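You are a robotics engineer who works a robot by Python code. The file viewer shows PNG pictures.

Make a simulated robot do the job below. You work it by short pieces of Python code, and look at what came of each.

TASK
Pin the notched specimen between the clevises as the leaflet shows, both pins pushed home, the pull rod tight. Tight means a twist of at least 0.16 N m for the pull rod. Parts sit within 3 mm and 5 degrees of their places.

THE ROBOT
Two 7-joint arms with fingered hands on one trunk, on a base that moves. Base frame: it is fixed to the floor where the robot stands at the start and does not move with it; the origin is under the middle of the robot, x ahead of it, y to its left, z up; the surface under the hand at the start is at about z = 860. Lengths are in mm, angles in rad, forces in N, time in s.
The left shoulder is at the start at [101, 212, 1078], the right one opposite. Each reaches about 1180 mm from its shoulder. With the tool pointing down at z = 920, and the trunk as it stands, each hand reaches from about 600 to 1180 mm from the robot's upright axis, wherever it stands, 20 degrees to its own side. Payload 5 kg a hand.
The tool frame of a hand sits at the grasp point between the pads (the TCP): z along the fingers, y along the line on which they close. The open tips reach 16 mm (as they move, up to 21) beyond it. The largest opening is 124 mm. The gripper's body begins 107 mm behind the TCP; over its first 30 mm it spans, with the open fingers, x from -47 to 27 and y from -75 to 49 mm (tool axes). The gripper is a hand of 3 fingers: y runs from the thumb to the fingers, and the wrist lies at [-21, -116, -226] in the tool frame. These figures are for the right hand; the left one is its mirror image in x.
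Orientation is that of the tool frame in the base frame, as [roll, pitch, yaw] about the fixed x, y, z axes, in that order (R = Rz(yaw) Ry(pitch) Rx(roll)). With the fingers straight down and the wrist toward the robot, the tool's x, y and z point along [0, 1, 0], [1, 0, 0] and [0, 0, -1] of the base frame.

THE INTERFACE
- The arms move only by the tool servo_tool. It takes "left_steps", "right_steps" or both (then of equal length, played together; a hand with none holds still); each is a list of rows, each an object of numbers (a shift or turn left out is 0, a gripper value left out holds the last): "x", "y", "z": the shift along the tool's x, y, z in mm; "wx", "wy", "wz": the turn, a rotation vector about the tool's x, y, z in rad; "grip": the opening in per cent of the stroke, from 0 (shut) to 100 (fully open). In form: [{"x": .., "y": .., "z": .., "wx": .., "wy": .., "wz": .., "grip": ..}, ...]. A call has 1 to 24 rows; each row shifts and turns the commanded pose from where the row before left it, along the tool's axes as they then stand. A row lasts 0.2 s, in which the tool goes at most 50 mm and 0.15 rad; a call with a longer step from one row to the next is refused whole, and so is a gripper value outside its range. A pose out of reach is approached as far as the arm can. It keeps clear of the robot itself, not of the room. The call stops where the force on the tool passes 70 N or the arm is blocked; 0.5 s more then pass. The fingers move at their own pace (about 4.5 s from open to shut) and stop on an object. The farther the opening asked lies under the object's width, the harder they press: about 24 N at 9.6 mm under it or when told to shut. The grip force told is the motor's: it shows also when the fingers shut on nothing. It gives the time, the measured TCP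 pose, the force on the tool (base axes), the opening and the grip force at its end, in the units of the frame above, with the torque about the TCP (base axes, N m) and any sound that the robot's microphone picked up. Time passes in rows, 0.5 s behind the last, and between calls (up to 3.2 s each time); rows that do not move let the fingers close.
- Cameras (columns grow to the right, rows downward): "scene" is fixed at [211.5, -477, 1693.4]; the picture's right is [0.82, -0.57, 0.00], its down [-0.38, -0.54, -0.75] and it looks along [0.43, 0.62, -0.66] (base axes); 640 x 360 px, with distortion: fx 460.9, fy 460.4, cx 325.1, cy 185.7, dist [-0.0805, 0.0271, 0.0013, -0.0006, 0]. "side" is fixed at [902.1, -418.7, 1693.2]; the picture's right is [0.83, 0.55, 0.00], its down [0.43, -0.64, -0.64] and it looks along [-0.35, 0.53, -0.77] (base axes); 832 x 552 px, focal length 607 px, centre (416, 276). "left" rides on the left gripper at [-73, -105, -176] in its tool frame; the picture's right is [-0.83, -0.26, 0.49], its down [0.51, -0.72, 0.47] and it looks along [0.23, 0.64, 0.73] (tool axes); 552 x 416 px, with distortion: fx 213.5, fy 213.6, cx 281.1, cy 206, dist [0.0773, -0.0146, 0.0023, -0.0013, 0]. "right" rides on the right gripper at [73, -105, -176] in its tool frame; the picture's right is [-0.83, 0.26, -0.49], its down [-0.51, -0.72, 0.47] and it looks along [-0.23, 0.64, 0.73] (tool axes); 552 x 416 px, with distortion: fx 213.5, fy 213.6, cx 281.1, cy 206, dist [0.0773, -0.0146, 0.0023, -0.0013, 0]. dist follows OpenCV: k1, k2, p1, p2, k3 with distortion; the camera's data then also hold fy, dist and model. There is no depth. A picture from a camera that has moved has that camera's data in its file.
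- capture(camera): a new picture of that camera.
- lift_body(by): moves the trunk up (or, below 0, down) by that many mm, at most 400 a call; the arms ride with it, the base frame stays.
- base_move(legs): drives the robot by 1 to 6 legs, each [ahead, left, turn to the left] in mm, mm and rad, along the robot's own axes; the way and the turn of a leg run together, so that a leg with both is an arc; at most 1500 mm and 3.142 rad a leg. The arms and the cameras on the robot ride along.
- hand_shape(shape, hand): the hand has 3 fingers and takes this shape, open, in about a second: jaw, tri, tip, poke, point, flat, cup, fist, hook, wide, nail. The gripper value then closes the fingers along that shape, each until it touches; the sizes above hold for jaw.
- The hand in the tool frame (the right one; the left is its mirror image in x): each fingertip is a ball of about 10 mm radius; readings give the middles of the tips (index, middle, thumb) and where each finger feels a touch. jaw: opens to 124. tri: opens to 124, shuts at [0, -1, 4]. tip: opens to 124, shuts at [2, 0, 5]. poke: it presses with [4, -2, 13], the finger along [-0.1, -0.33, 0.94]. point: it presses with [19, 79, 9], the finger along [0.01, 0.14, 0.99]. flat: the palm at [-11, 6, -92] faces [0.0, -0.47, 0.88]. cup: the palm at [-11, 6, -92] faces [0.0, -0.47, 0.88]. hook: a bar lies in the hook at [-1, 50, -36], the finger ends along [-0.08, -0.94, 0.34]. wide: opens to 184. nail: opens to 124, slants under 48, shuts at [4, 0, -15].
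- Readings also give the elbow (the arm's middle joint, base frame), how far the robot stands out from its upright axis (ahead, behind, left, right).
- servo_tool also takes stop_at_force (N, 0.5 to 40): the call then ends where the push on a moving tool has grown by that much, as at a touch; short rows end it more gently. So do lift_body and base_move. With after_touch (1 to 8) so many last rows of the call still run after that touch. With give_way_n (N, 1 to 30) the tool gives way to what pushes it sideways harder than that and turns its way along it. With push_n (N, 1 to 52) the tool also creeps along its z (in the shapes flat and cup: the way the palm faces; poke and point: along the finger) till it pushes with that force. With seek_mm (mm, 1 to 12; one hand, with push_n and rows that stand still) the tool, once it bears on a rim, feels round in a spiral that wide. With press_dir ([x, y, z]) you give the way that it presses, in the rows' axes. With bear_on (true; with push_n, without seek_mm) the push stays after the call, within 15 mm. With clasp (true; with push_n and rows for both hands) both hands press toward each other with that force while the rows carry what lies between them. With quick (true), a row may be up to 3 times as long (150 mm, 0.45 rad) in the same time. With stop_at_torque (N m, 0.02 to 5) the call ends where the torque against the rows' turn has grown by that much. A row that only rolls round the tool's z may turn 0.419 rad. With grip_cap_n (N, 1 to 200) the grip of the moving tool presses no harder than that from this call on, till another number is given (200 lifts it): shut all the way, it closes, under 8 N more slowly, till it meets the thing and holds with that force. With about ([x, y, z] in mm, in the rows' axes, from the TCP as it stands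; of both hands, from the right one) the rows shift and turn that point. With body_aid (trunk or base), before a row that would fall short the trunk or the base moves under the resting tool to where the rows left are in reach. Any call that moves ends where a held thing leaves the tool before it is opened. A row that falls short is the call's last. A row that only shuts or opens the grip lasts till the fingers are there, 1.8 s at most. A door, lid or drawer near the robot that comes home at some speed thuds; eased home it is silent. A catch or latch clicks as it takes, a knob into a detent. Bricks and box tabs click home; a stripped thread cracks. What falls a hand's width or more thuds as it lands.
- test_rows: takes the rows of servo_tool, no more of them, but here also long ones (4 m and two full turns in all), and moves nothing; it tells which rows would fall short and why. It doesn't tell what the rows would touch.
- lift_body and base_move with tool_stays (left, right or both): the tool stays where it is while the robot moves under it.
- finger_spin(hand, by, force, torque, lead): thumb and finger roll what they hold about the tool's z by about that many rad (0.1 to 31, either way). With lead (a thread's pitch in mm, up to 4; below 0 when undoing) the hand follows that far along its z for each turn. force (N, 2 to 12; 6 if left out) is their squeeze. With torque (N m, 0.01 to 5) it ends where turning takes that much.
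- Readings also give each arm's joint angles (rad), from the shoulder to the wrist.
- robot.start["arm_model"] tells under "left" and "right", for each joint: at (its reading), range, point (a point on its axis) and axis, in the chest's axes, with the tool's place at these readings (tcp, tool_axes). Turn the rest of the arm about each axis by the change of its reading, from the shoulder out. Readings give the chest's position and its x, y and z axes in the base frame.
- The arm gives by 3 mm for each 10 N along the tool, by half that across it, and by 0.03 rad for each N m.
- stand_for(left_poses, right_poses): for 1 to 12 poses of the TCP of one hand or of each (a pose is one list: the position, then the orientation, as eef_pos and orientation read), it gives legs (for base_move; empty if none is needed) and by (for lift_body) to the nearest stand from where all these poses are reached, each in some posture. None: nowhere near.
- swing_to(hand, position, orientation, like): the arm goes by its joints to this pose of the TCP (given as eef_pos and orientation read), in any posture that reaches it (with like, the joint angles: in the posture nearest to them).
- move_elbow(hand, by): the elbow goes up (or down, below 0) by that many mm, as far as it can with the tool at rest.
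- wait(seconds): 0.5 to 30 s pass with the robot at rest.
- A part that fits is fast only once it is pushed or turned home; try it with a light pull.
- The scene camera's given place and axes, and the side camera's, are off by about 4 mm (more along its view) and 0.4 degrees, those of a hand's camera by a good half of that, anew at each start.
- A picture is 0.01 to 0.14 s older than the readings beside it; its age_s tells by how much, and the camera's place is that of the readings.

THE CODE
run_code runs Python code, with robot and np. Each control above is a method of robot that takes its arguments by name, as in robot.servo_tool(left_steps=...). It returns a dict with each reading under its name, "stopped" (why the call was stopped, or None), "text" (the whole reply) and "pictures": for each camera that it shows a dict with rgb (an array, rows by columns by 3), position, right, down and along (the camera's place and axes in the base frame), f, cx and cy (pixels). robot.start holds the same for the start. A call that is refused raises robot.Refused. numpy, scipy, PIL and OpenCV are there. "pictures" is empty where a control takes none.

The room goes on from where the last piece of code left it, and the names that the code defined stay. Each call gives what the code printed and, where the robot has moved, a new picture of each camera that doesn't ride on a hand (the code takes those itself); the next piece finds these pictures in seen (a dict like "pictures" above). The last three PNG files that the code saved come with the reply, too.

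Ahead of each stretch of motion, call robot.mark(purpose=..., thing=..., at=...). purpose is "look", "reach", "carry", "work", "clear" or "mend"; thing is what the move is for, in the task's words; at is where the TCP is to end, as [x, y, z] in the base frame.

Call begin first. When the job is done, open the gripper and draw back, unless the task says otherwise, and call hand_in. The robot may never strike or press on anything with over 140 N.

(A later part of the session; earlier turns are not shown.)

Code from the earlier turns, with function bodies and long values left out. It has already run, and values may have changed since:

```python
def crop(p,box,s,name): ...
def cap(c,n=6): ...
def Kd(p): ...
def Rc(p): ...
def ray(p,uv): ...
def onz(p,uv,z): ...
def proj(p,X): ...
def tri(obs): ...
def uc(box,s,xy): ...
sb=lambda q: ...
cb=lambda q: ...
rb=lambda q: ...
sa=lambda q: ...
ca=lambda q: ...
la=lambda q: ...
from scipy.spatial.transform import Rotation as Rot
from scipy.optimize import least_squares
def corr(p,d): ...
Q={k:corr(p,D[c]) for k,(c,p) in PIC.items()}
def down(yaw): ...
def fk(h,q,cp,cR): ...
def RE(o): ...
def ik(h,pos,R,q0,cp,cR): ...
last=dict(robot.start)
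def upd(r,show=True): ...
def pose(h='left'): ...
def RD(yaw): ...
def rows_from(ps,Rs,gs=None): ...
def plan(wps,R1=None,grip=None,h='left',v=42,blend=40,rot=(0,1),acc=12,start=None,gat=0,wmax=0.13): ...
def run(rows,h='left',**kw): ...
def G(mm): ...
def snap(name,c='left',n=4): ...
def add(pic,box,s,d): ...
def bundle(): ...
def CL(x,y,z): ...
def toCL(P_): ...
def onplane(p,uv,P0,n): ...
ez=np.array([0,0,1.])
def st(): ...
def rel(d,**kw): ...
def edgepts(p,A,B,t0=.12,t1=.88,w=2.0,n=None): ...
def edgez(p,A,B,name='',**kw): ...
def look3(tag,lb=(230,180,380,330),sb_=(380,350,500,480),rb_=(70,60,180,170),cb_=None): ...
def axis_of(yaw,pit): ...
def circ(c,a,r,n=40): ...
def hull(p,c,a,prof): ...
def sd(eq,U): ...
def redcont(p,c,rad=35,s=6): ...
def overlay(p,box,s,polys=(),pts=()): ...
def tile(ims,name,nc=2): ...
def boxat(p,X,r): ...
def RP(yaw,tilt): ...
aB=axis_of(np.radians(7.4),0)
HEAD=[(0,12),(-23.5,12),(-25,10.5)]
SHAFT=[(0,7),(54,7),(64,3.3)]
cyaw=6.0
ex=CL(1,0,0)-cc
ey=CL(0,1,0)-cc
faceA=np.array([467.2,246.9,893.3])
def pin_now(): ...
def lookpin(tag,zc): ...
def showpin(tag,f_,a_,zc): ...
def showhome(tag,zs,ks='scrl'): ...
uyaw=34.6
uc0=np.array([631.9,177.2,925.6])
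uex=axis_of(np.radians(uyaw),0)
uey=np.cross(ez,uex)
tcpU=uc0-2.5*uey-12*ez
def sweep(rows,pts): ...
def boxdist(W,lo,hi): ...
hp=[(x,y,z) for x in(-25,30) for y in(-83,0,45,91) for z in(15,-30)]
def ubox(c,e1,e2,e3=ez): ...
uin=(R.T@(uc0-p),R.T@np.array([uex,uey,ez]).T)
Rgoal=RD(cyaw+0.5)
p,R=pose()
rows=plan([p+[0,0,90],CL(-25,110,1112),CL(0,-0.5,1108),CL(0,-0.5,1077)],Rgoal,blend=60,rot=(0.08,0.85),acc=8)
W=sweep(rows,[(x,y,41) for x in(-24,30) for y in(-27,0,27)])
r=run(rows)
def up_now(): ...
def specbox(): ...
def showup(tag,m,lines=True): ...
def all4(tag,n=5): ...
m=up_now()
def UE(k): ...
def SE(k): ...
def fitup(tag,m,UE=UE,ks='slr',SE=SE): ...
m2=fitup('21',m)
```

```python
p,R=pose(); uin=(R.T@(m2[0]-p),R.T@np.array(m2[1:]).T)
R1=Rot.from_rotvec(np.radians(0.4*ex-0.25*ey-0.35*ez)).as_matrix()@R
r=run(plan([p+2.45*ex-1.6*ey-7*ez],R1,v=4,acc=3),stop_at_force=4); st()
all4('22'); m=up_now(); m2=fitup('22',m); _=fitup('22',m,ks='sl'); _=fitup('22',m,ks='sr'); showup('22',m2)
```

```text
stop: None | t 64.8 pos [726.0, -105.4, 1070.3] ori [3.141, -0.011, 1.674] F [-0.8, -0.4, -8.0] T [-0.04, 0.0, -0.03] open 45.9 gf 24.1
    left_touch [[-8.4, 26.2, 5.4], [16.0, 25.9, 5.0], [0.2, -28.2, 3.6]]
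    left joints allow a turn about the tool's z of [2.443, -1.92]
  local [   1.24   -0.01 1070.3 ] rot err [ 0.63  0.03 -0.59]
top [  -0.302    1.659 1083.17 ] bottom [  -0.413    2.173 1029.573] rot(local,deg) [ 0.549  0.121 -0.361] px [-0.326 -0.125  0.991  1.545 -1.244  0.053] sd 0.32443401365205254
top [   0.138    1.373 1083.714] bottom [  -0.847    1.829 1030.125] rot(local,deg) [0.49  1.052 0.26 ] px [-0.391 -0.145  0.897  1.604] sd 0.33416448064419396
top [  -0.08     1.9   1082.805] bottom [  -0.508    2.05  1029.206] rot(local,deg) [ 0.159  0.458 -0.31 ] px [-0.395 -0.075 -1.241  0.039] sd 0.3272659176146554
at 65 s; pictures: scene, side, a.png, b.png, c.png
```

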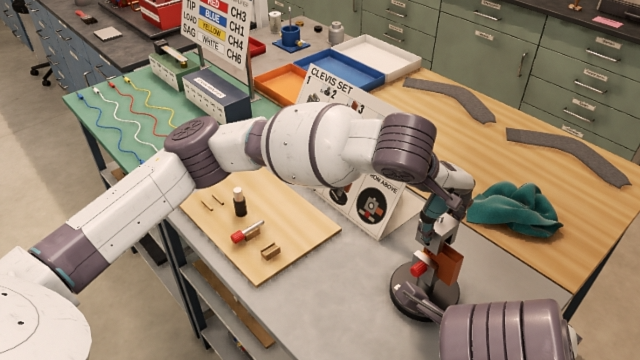

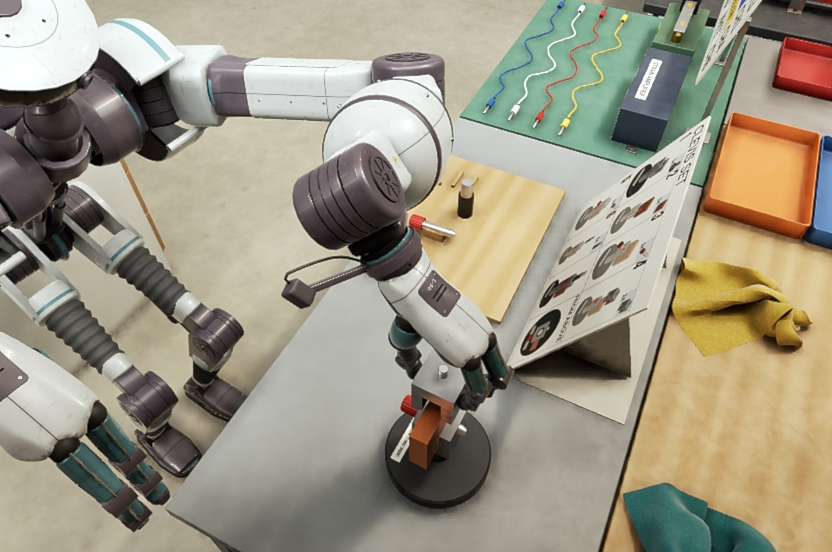

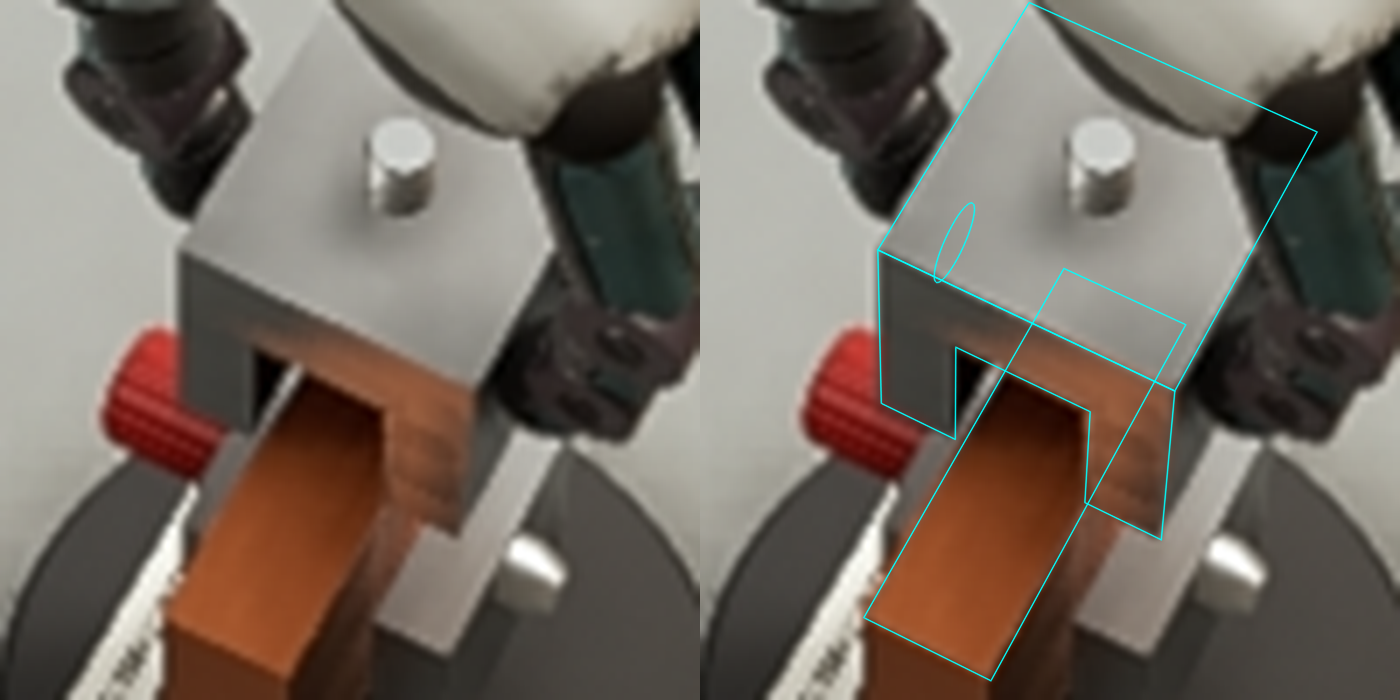

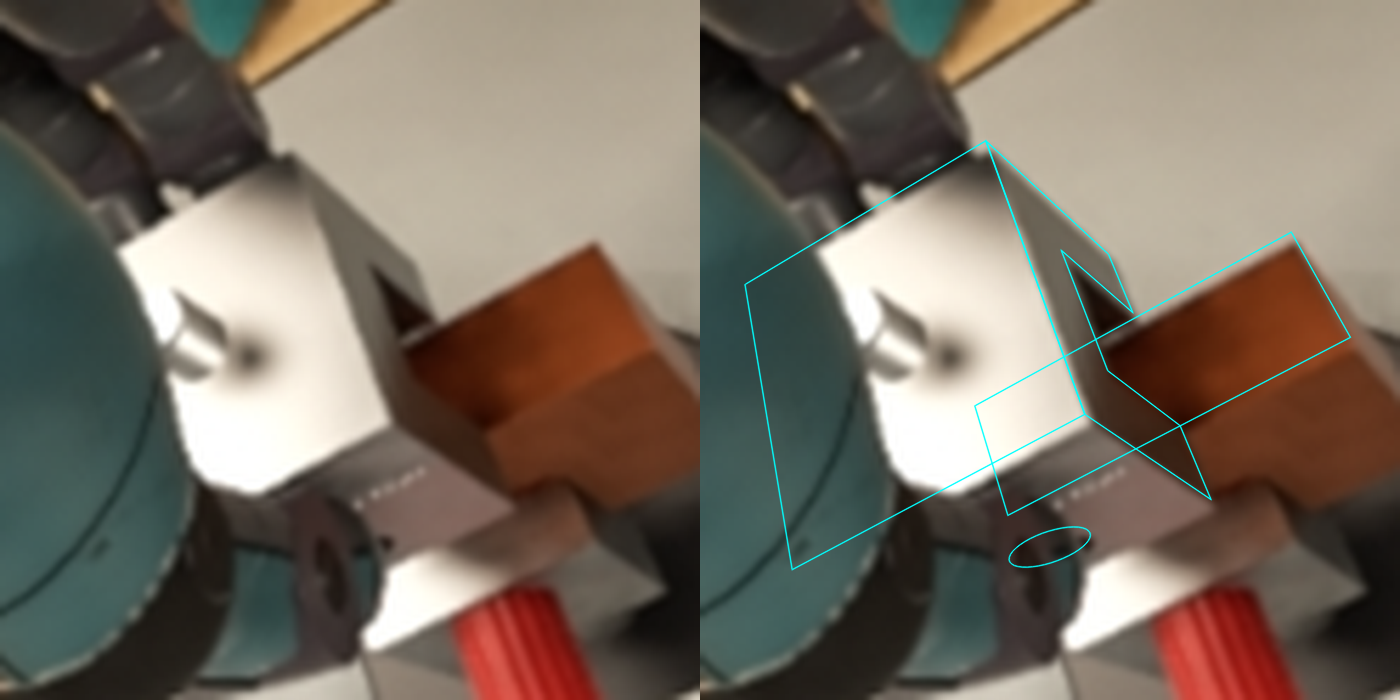

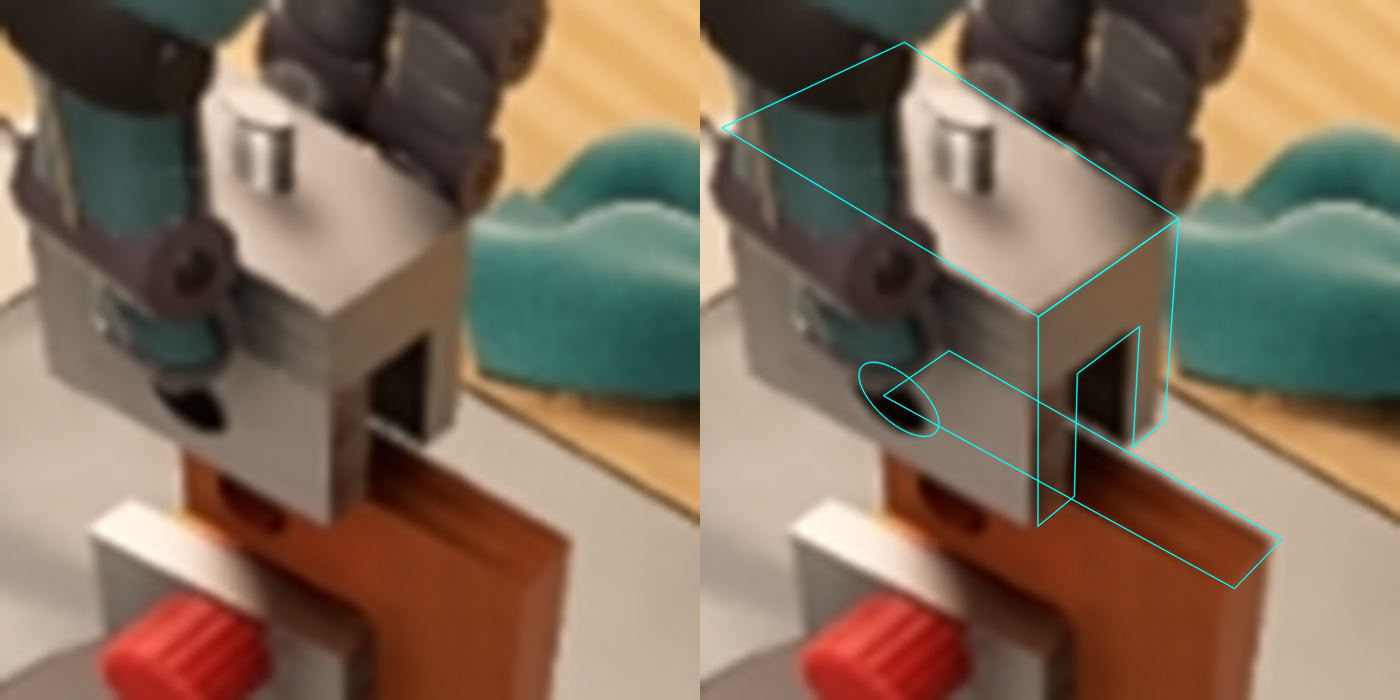

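```python
p,R=pose(); uin=(R.T@(m2[0]-p),R.T@np.array(m2[1:]).T)
p1=p+0.6*ex-0.6*ez
r=run(rows_from([p,p1],[R,R])+plan([p1-36*ez],R,start=(p1,R),v=4,acc=1),stop_at_force=5); st()
```

```text
stop: None | t 67.8 pos [724.2, -107.2, 1035.7] ori [3.139, -0.011, 1.674] F [0.0, -0.6, -8.3] T [-0.06, 0.0, -0.01] open 45.9 gf 24.1
    left_touch [[-8.2, 25.7, 5.1], [16.0, 25.5, 4.6], [0.5, -28.2, 3.3]]
    left joints allow a turn about the tool's z of [2.618, -2.094]
  local [  -0.74   -1.62 1035.7 ] rot err [ 0.64 -0.08 -0.59]
at 68 s; pictures: scene, side
```

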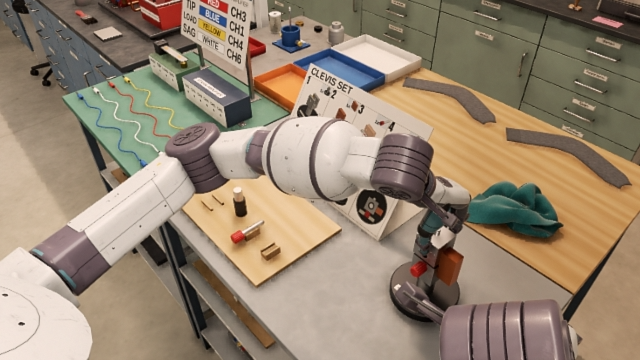

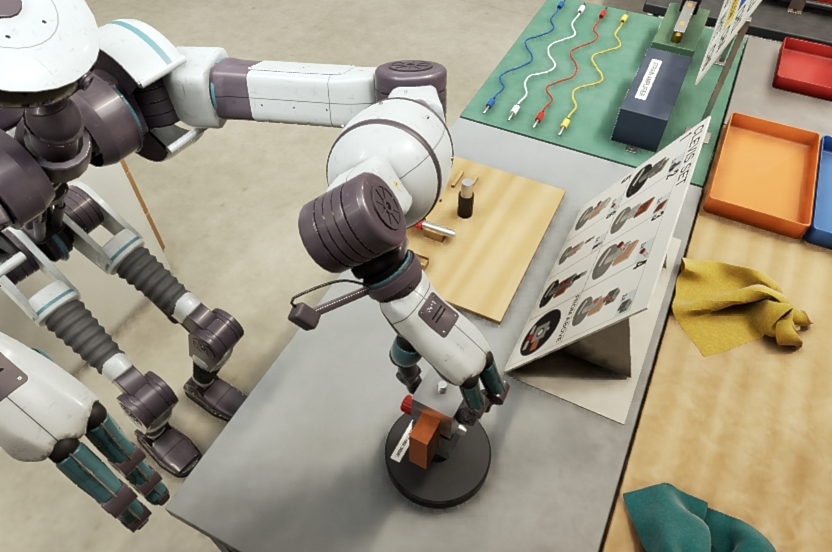

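```python
def UE2(k):
    E=[((-27,-27,0),(27,-27,0))]
    if k=='s': E+=[((27,-27,0),(27,-27,-53.6)),((-27,-27,0),(-27,0,0)),((27,-27,0),(27,3,0)),((-27,-27,0),(-27,-27,-45))]
    if k=='l': E+=[((-27,-27,0),(-27,-5,0)),((27,-15,0),(27,8,0)),((-27,-27,-53.6),(-27,-3,-53.6)),((27,-27,0),(27,-27,-40))]
    if k=='r': E+=[((-27,-27,0),(-27,-12,0)),((27,-15,0),(27,12,0)),((-27,-27,0),(-27,-27,-53.6)),((27,-27,0),(27,-27,-30)),((-27,27,-25),(-27,27,-53.6))]
    return E
def SE2(k):
    E=[((-12,-60,1027),(12,-60,1027)),((-12,-60,1027),(-12,-28,1027)),((12,-60,1027),(12,-28,1027)),((12,-60,1027),(12,-60,955))]
    if k=='s': E+=[((-12,-60,1027),(-12,-60,955))]
    if k=='r': E+=[((-12,-60,955),(-12,-32,955))]
    return E
all4('23'); m=up_now(); m2=fitup('23',m,UE2,SE=SE2); showup('23',m2)
```

```text
top [  -0.073    1.154 1048.416] bottom [  0.284   2.034 994.824] rot(local,deg) [ 0.943 -0.377 -0.585] px [-0.369 -0.247  1.473  1.43  -1.33  -0.103] sd 0.2688775022257661
at 68 s; pictures: a.png, b.png, c.png
```

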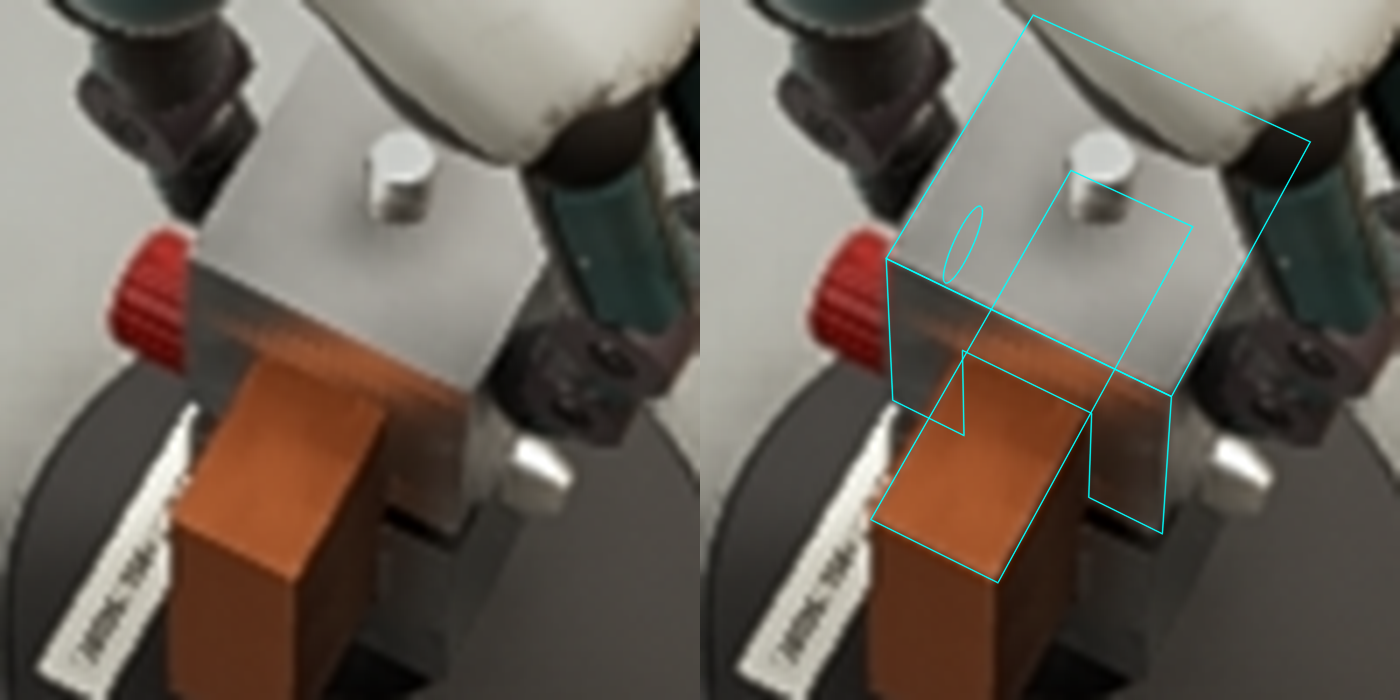

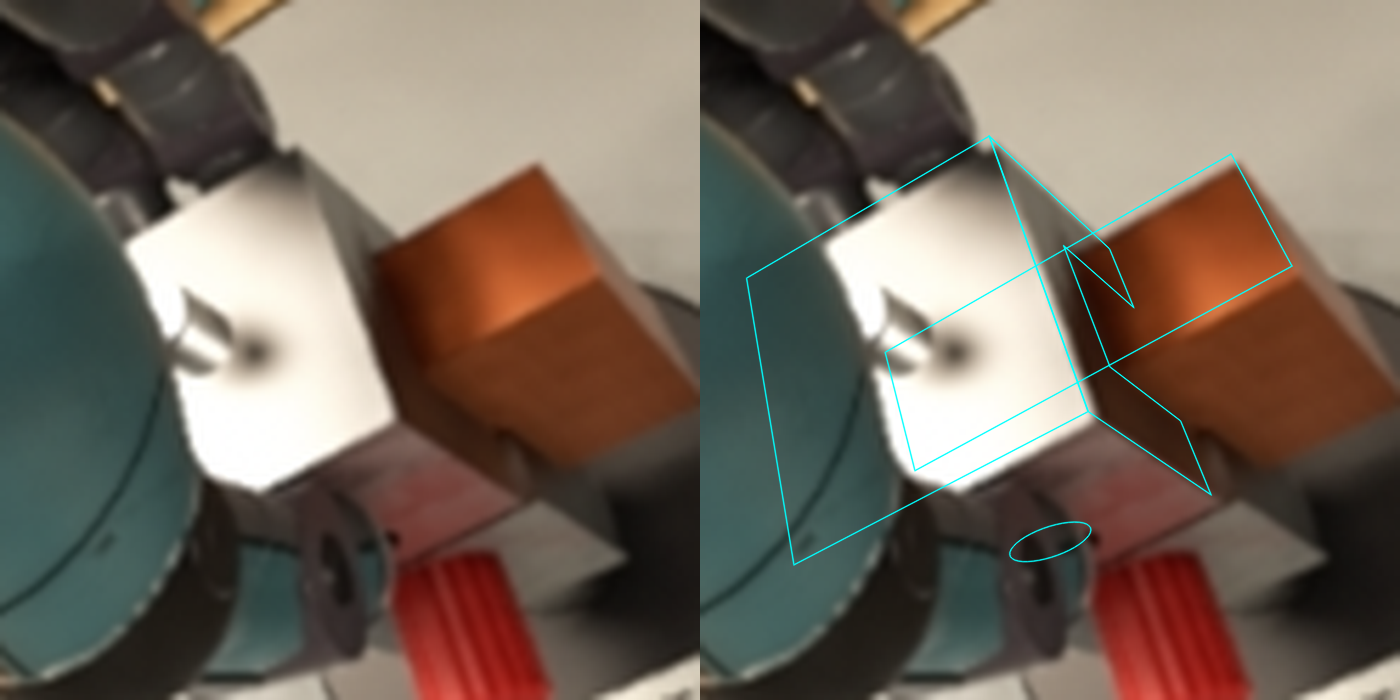

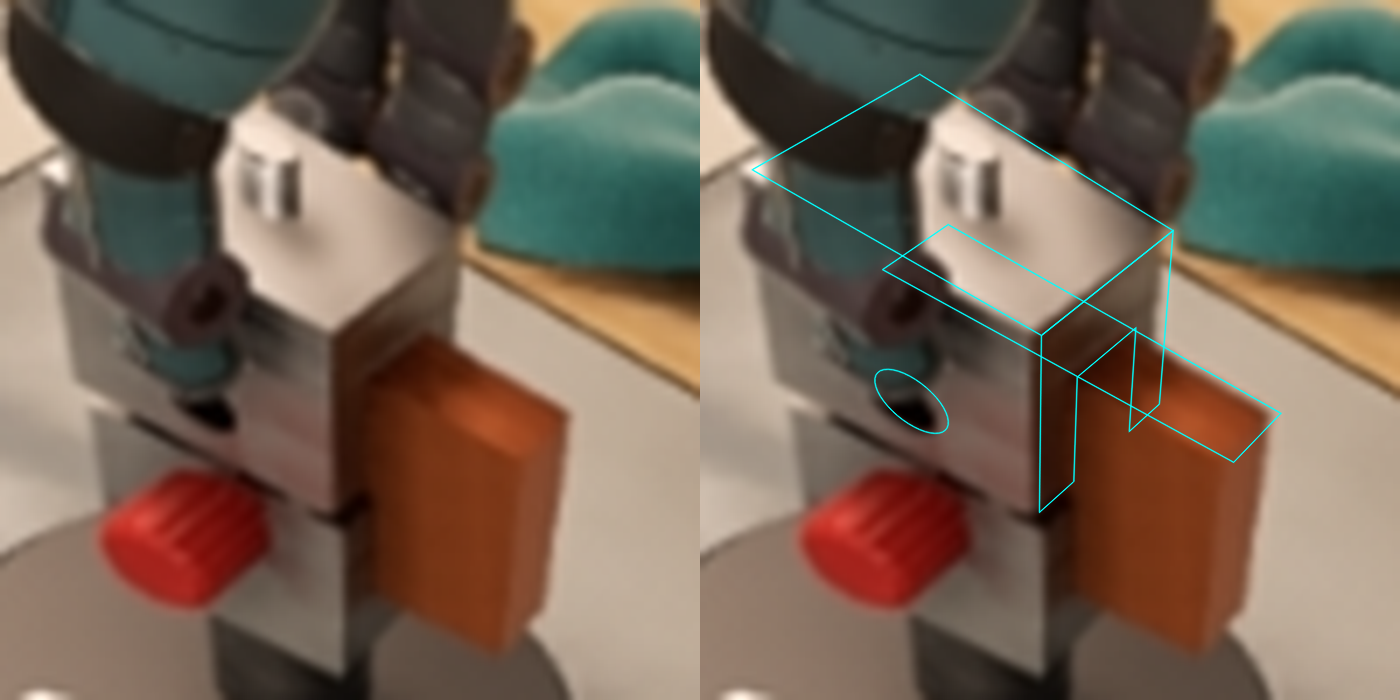

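```python
p,R=pose(); uin=(R.T@(m2[0]-p),R.T@np.array(m2[1:]).T)
R1=Rot.from_rotvec(np.radians(-0.4*ex)).as_matrix()@R
r=run(plan([p-1.5*ey-0.6*ez,p-1.5*ey-3.6*ez],R1,v=1.2,acc=1.2,blend=.5,rot=(0,.5))+[{},{}],stop_at_force=9); st()
all4('24'); m=up_now(); m2=fitup('24',m,UE2,SE=SE2)
```

```text
stop: stopped in row 6 (left hand): the force on the tool changed by as much as was asked; the commanded pose now lies on the row's line, as far along as the tool got | t 69.4 pos [726.3, -109.5, 1035.0] ori [3.14, 0.002, 1.674] F [0.3, -0.4, -6.3] T [-0.03, -0.03, 0.01] open 45.9 gf 24.3
    left_mean force [-0.44, -0.26, 0.3]
    left_touch [[-8.5, 25.8, 4.6], [15.2, 25.8, 5.1], [1.3, -28.6, 3.5]]
    right_mean force [-0.45, 0.52, 0.27]
    left joints allow a turn about the tool's z of [2.618, -2.094]
    stopped in row 6 (left hand) the force on the tool changed by as much as was asked; the commanded pose now lies on the row's line, as far along as the tool got
  local [   1.11   -4.12 1035.  ] rot err [-0.1  -0.1  -0.59]
top [   0.261   -0.523 1048.513] bottom [  0.507   0.248 994.919] rot(local,deg) [ 0.826 -0.257 -0.66 ] px [-0.396 -0.203  0.503  0.936 -1.249  0.004] sd 0.25427676835643803
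at 69 s; pictures: scene, side
```

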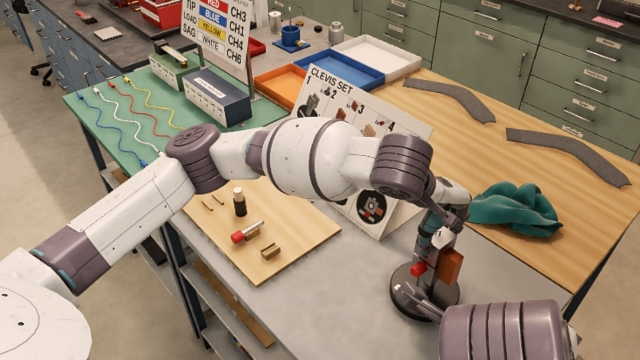

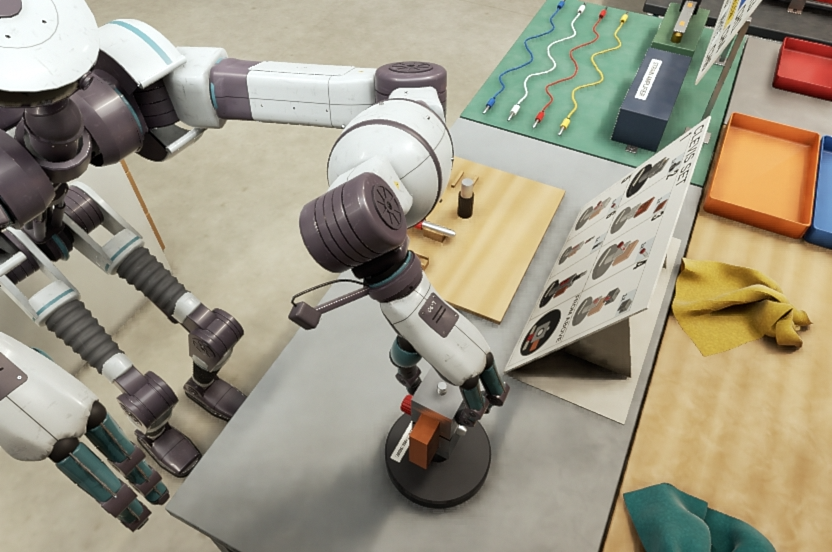

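```python
p,R=pose()
robot.mark(purpose='clear',thing='upper clevis',at=(p+[0,0,58]).tolist())
r=run([{'z':1.5},{'grip':G(76)}])
r=run(rel([0,0,58],v=25,acc=9))
all4('25'); m2=fitup('25',m2,UE2,SE=SE2); showup('25',m2)
```

```text
stop: None | t 71.8 pos [726.3, -108.9, 1033.1] ori [3.137, 0.003, 1.675] F [-0.1, 0.2, 0.3] T [0.0, 0.03, -0.01] open 73.8 gf 0.1
    left joints allow a turn about the tool's z of [2.618, -2.094]
stop: None | t 73.2 pos [726.8, -109.0, 1091.3] ori [3.137, 0.003, 1.674] F [0.5, 0.3, 0.2] T [0.01, 0.03, 0.0] open 73.8 gf 0.0
    left joints allow a turn about the tool's z of [2.443, -1.92]
top [   0.391   -0.351 1048.121] bottom [  0.752   0.37  994.527] rot(local,deg) [ 0.772 -0.382 -0.614] px [-0.431 -0.182  0.365  1.101 -1.035 -0.556] sd 0.2272848646854069
at 73 s; pictures: scene, side, a.png, b.png, c.png
```

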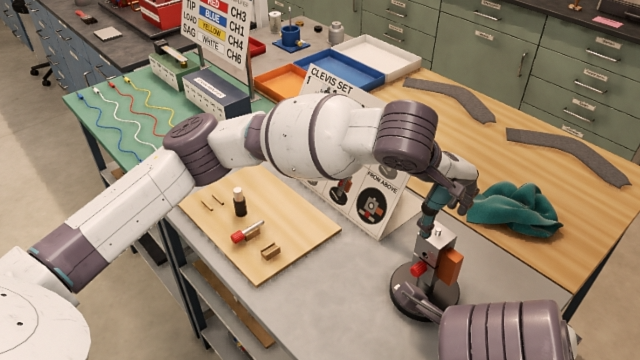

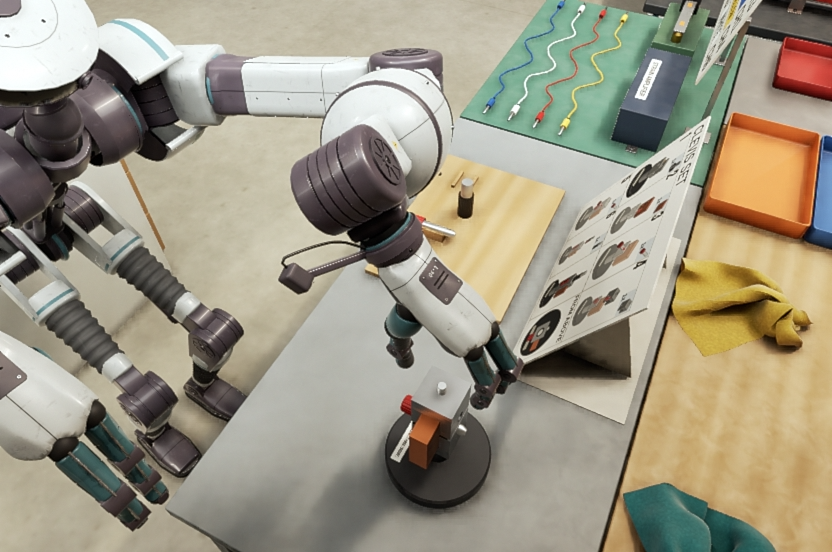

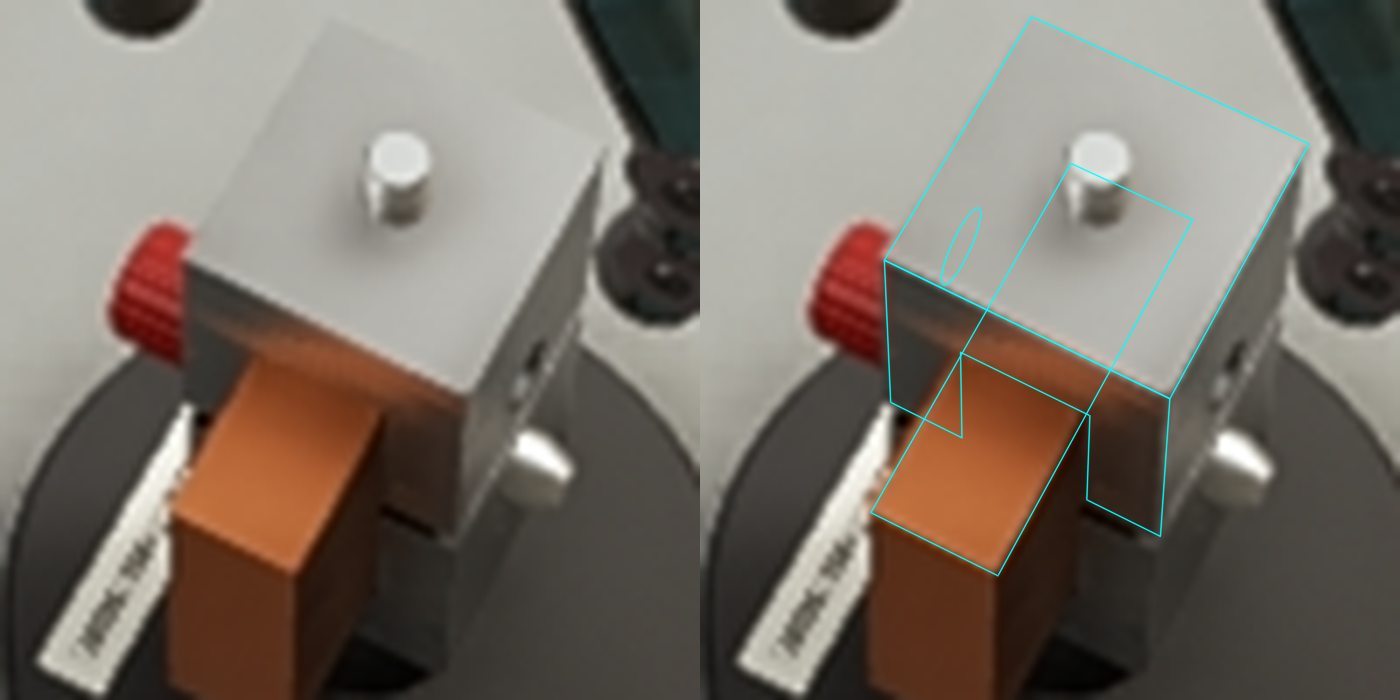

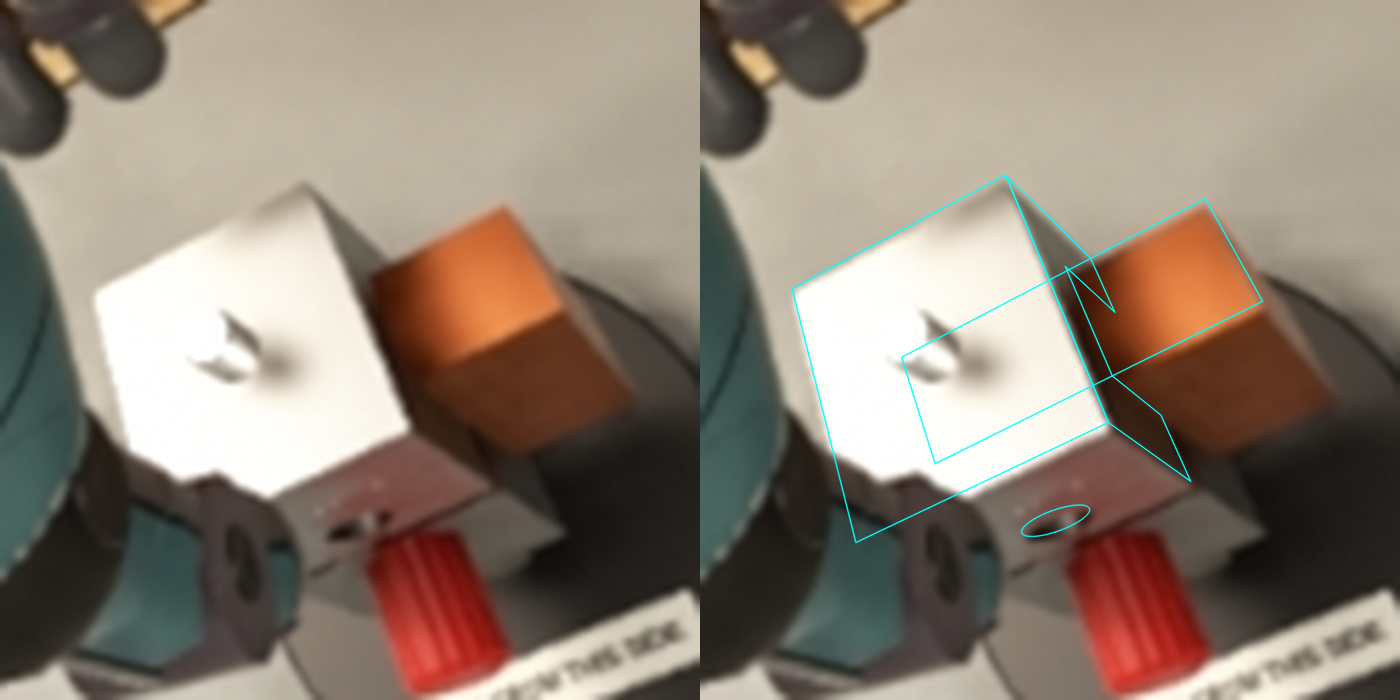

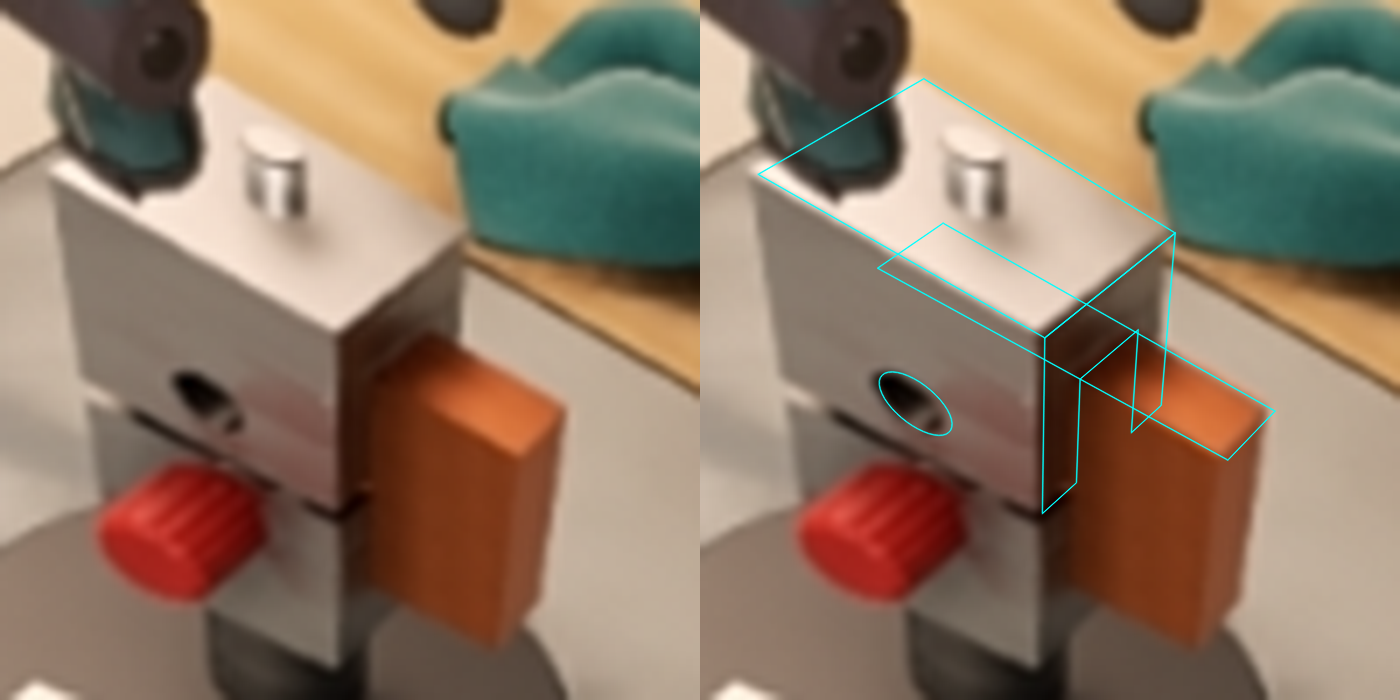

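```python
p14=np.array([684.6,-110.5,978.5]);R14=RE([-3.135,-0.284,0.098]); b=boxat(Q['s14'],CL(-50,0,974.6),50)
for nm,q in [('pip',(385,415)),('dip',(440,215))]:
    for xt in (26,29):
        w=R14.T@(onplane(Q['s14'],uc(b,7,q),p14+R14[:,0]*xt,R14[:,0])-p14)
        print(nm,w,[ (RP(0,t)@(w-[0,0,4])).round(1) for t in (16.5,25)])
Rg=RP(7.4,24); Rgoal=Rg
tcpA=faceA-14*aB-Rg@np.array([0,0,4.0])
p,R=pose()
rows=plan([p+[-70,70,8],tcpA+[0,-12,125],tcpA+[0,0,40]],Rg,grip=G(42),blend=80,rot=(0.05,0.92),wmax=0.145)
W=sweep(rows,hp); print(len(rows),boxdist(W,(-27,-27,950),(27,27,1062)),robot.test_rows(left_steps=rows+plan([tcpA],Rg,start=(tcpA+[0,0,40],Rg)))['text'])
Wf=W.reshape(-1,3); print('rod',np.min(np.hypot(np.maximum(0,np.hypot(Wf[:,0]-507,Wf[:,1]-332)-13),np.maximum(0,Wf[:,2]-952))))
```

```text
pip [ 26.     28.523 -37.8  ] [array([ 13.1, -28.5,  47.5]), array([  5.9, -28.5,  48.9])]
pip [ 29.     31.045 -42.9  ] [array([ 14.5, -31. ,  53.2]), array([  6.5, -31. ,  54.8])]
dip [ 26.     -1.751 -56.508] [array([ 7.7,  1.8, 65.4]), array([-2. ,  1.8, 65.8])]
dip [ 29.      1.029 -61.449] [array([ 9.2, -1. , 71. ]), array([-1.4, -1. , 71.6])]
16 15.265546040348454 every row is in reach
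left fingertips at the last pose, as now bent (base frame): [[452.0, 198.0, 888.0], [474.0, 200.0, 898.0], [446.0, 294.0, 893.0]]
rod 19.762131345050094
at 73 s; pictures: scene, side
```

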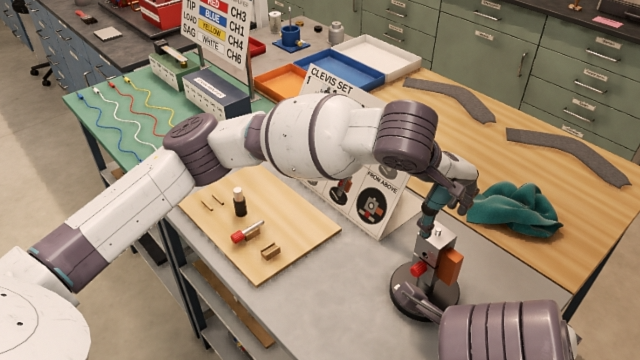

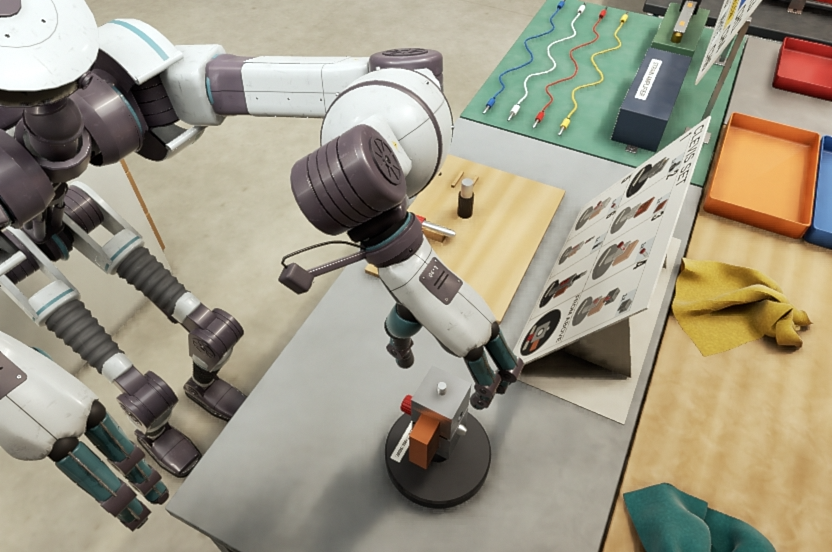

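```python
robot.mark(purpose='reach',thing='upper pin',at=tcpA.tolist())
upd(robot.hand_shape(shape='tip',hand='left'))
r=run(rows); print(r['left_fingertips'],r['left_joint angles'],tcpA)
all4('26')
p,R=pose(); tips=[p+R@np.array(t) for t in last['left_fingertips']]
tile([overlay(Q[k],boxat(Q[k],faceA+[0,0,15],45),7,[hull(Q[k],faceA,aB,HEAD)[0],hull(Q[k],faceA,aB,SHAFT)[0]],proj(Q[k],tips)) for k in ['l26','s26','c26']],'a.png')
```

```text
stop: None | t 74.1 pos [726.7, -109.5, 1091.0] ori [3.137, 0.003, 1.675] F [-0.7, -0.6, 0.1] T [0.01, 0.02, 0.02] open 111.3 gf 0.1
stop: None | t 77.9 pos [451.3, 242.8, 935.6] ori [3.139, -0.423, 0.131] F [-0.2, -0.2, -1.0] T [0.03, 0.02, 0.0] open 42.3 gf 0.0
    left joints allow a turn about the tool's z of [2.793, -0.873]
[[-1.9, 31.2, 5.0], [13.2, -4.2, -57.5], [-0.2, -32.1, 4.0]] [1.85, 1.59, -1.037, 2.251, 1.913, -0.977, -0.97] [451.703 244.887 896.954]
at 78 s; pictures: scene, side, a.png
```

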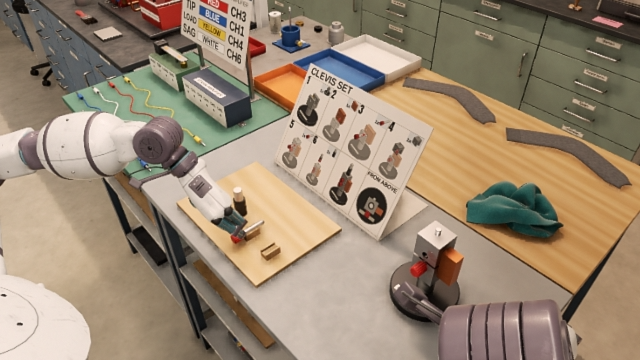

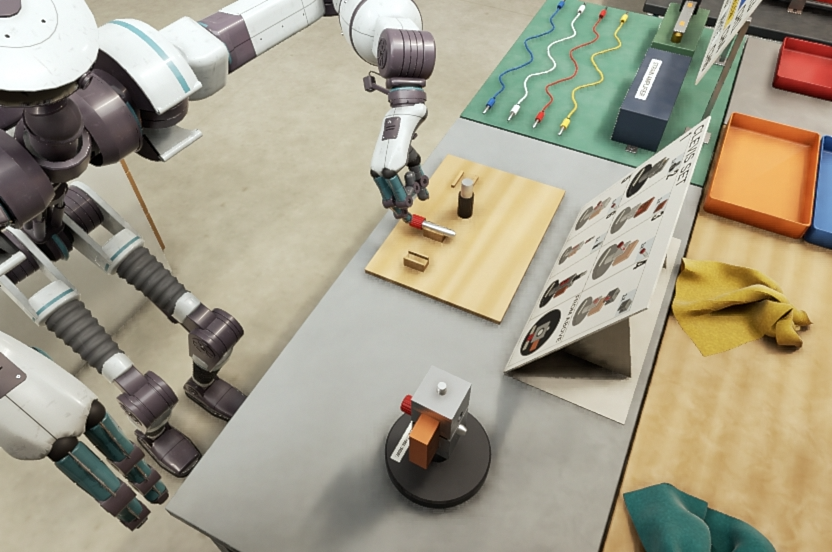

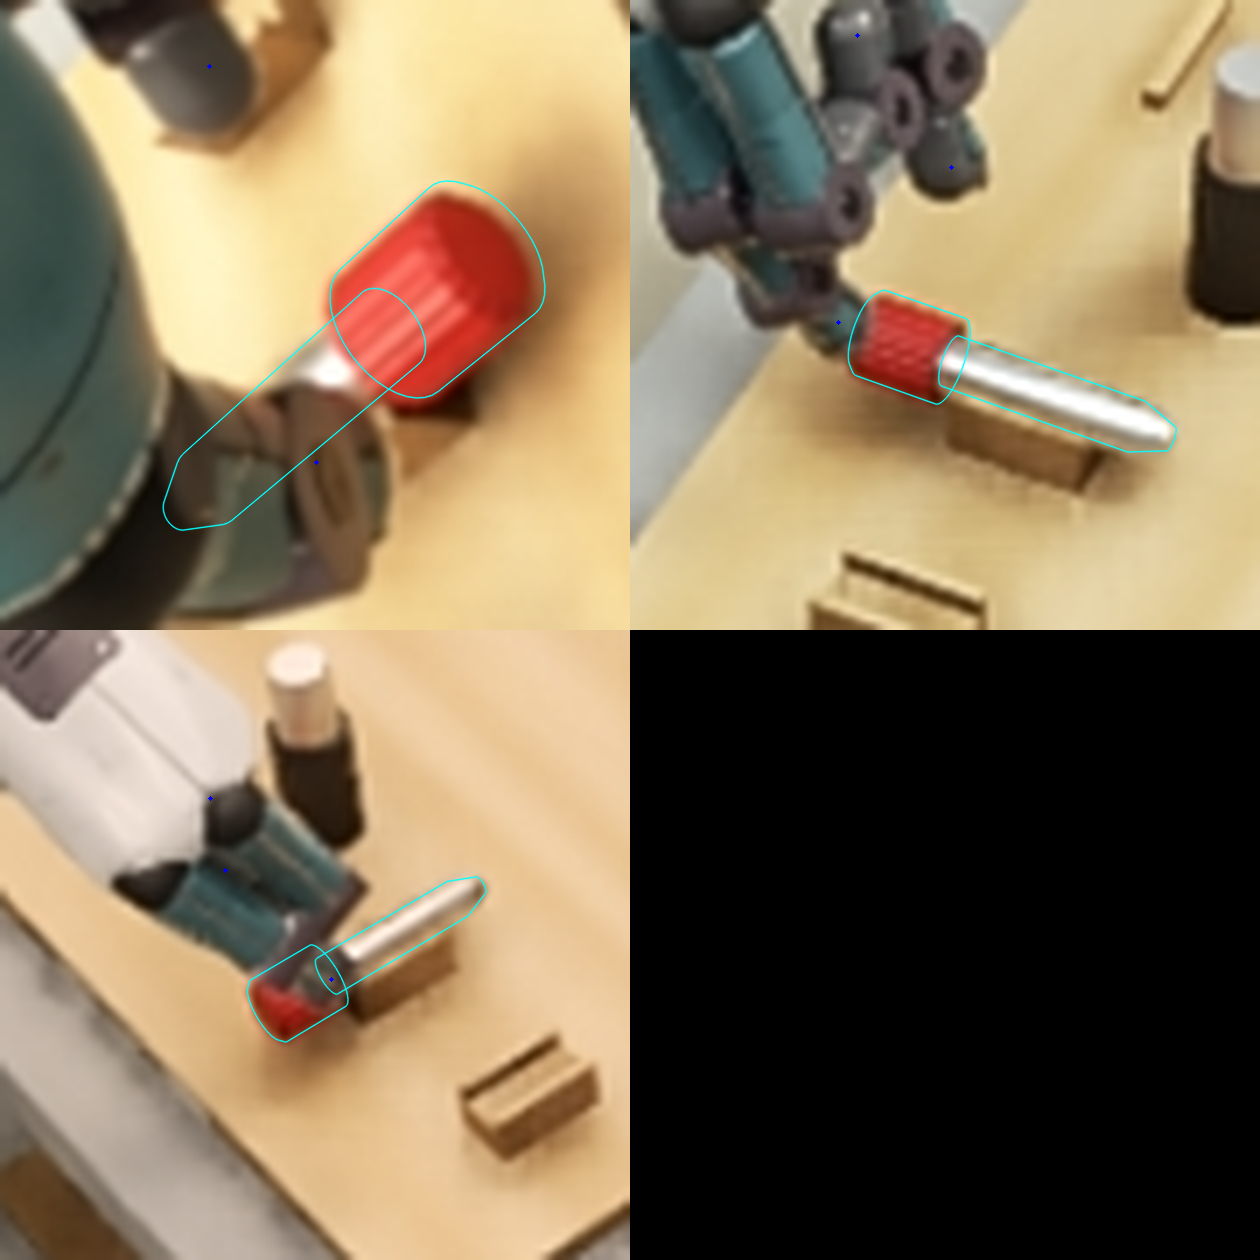

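```python
r=run(plan([tcpA+2.0*aB+[0,0.3,0]],Rg,v=18,acc=7)+[{'grip':0}]); print(r['left_fingertips'])
all4('27')
tile([overlay(Q[k],boxat(Q[k],faceA+[0,0,5],45),7,[hull(Q[k],faceA,aB,HEAD)[0],hull(Q[k],faceA,aB,SHAFT)[0]]) for k in ['l27','s27','c27']],'a.png')
p,R=pose(); inhand=(R.T@(faceA-p),R.T@aB); print(inhand)
```

```text
stop: None | t 81.0 pos [454.1, 246.6, 897.7] ori [-3.136, -0.416, 0.131] F [0.1, -0.2, -0.2] T [0.04, -0.01, 0.06] open 19.7 gf 24.3
    left_touch [[-1.8, 13.1, 4.9], None, [-0.7, -10.4, 3.2]]
    left joints allow a turn about the tool's z of [2.793, -0.873]
[[-2.9, 19.0, 4.3], [12.5, -4.8, -65.3], [-0.3, -18.2, 2.7]]
(array([10.138,  1.466,  9.281]), array([0.915, 0.004, 0.404]))
at 81 s; pictures: scene, side, a.png
```

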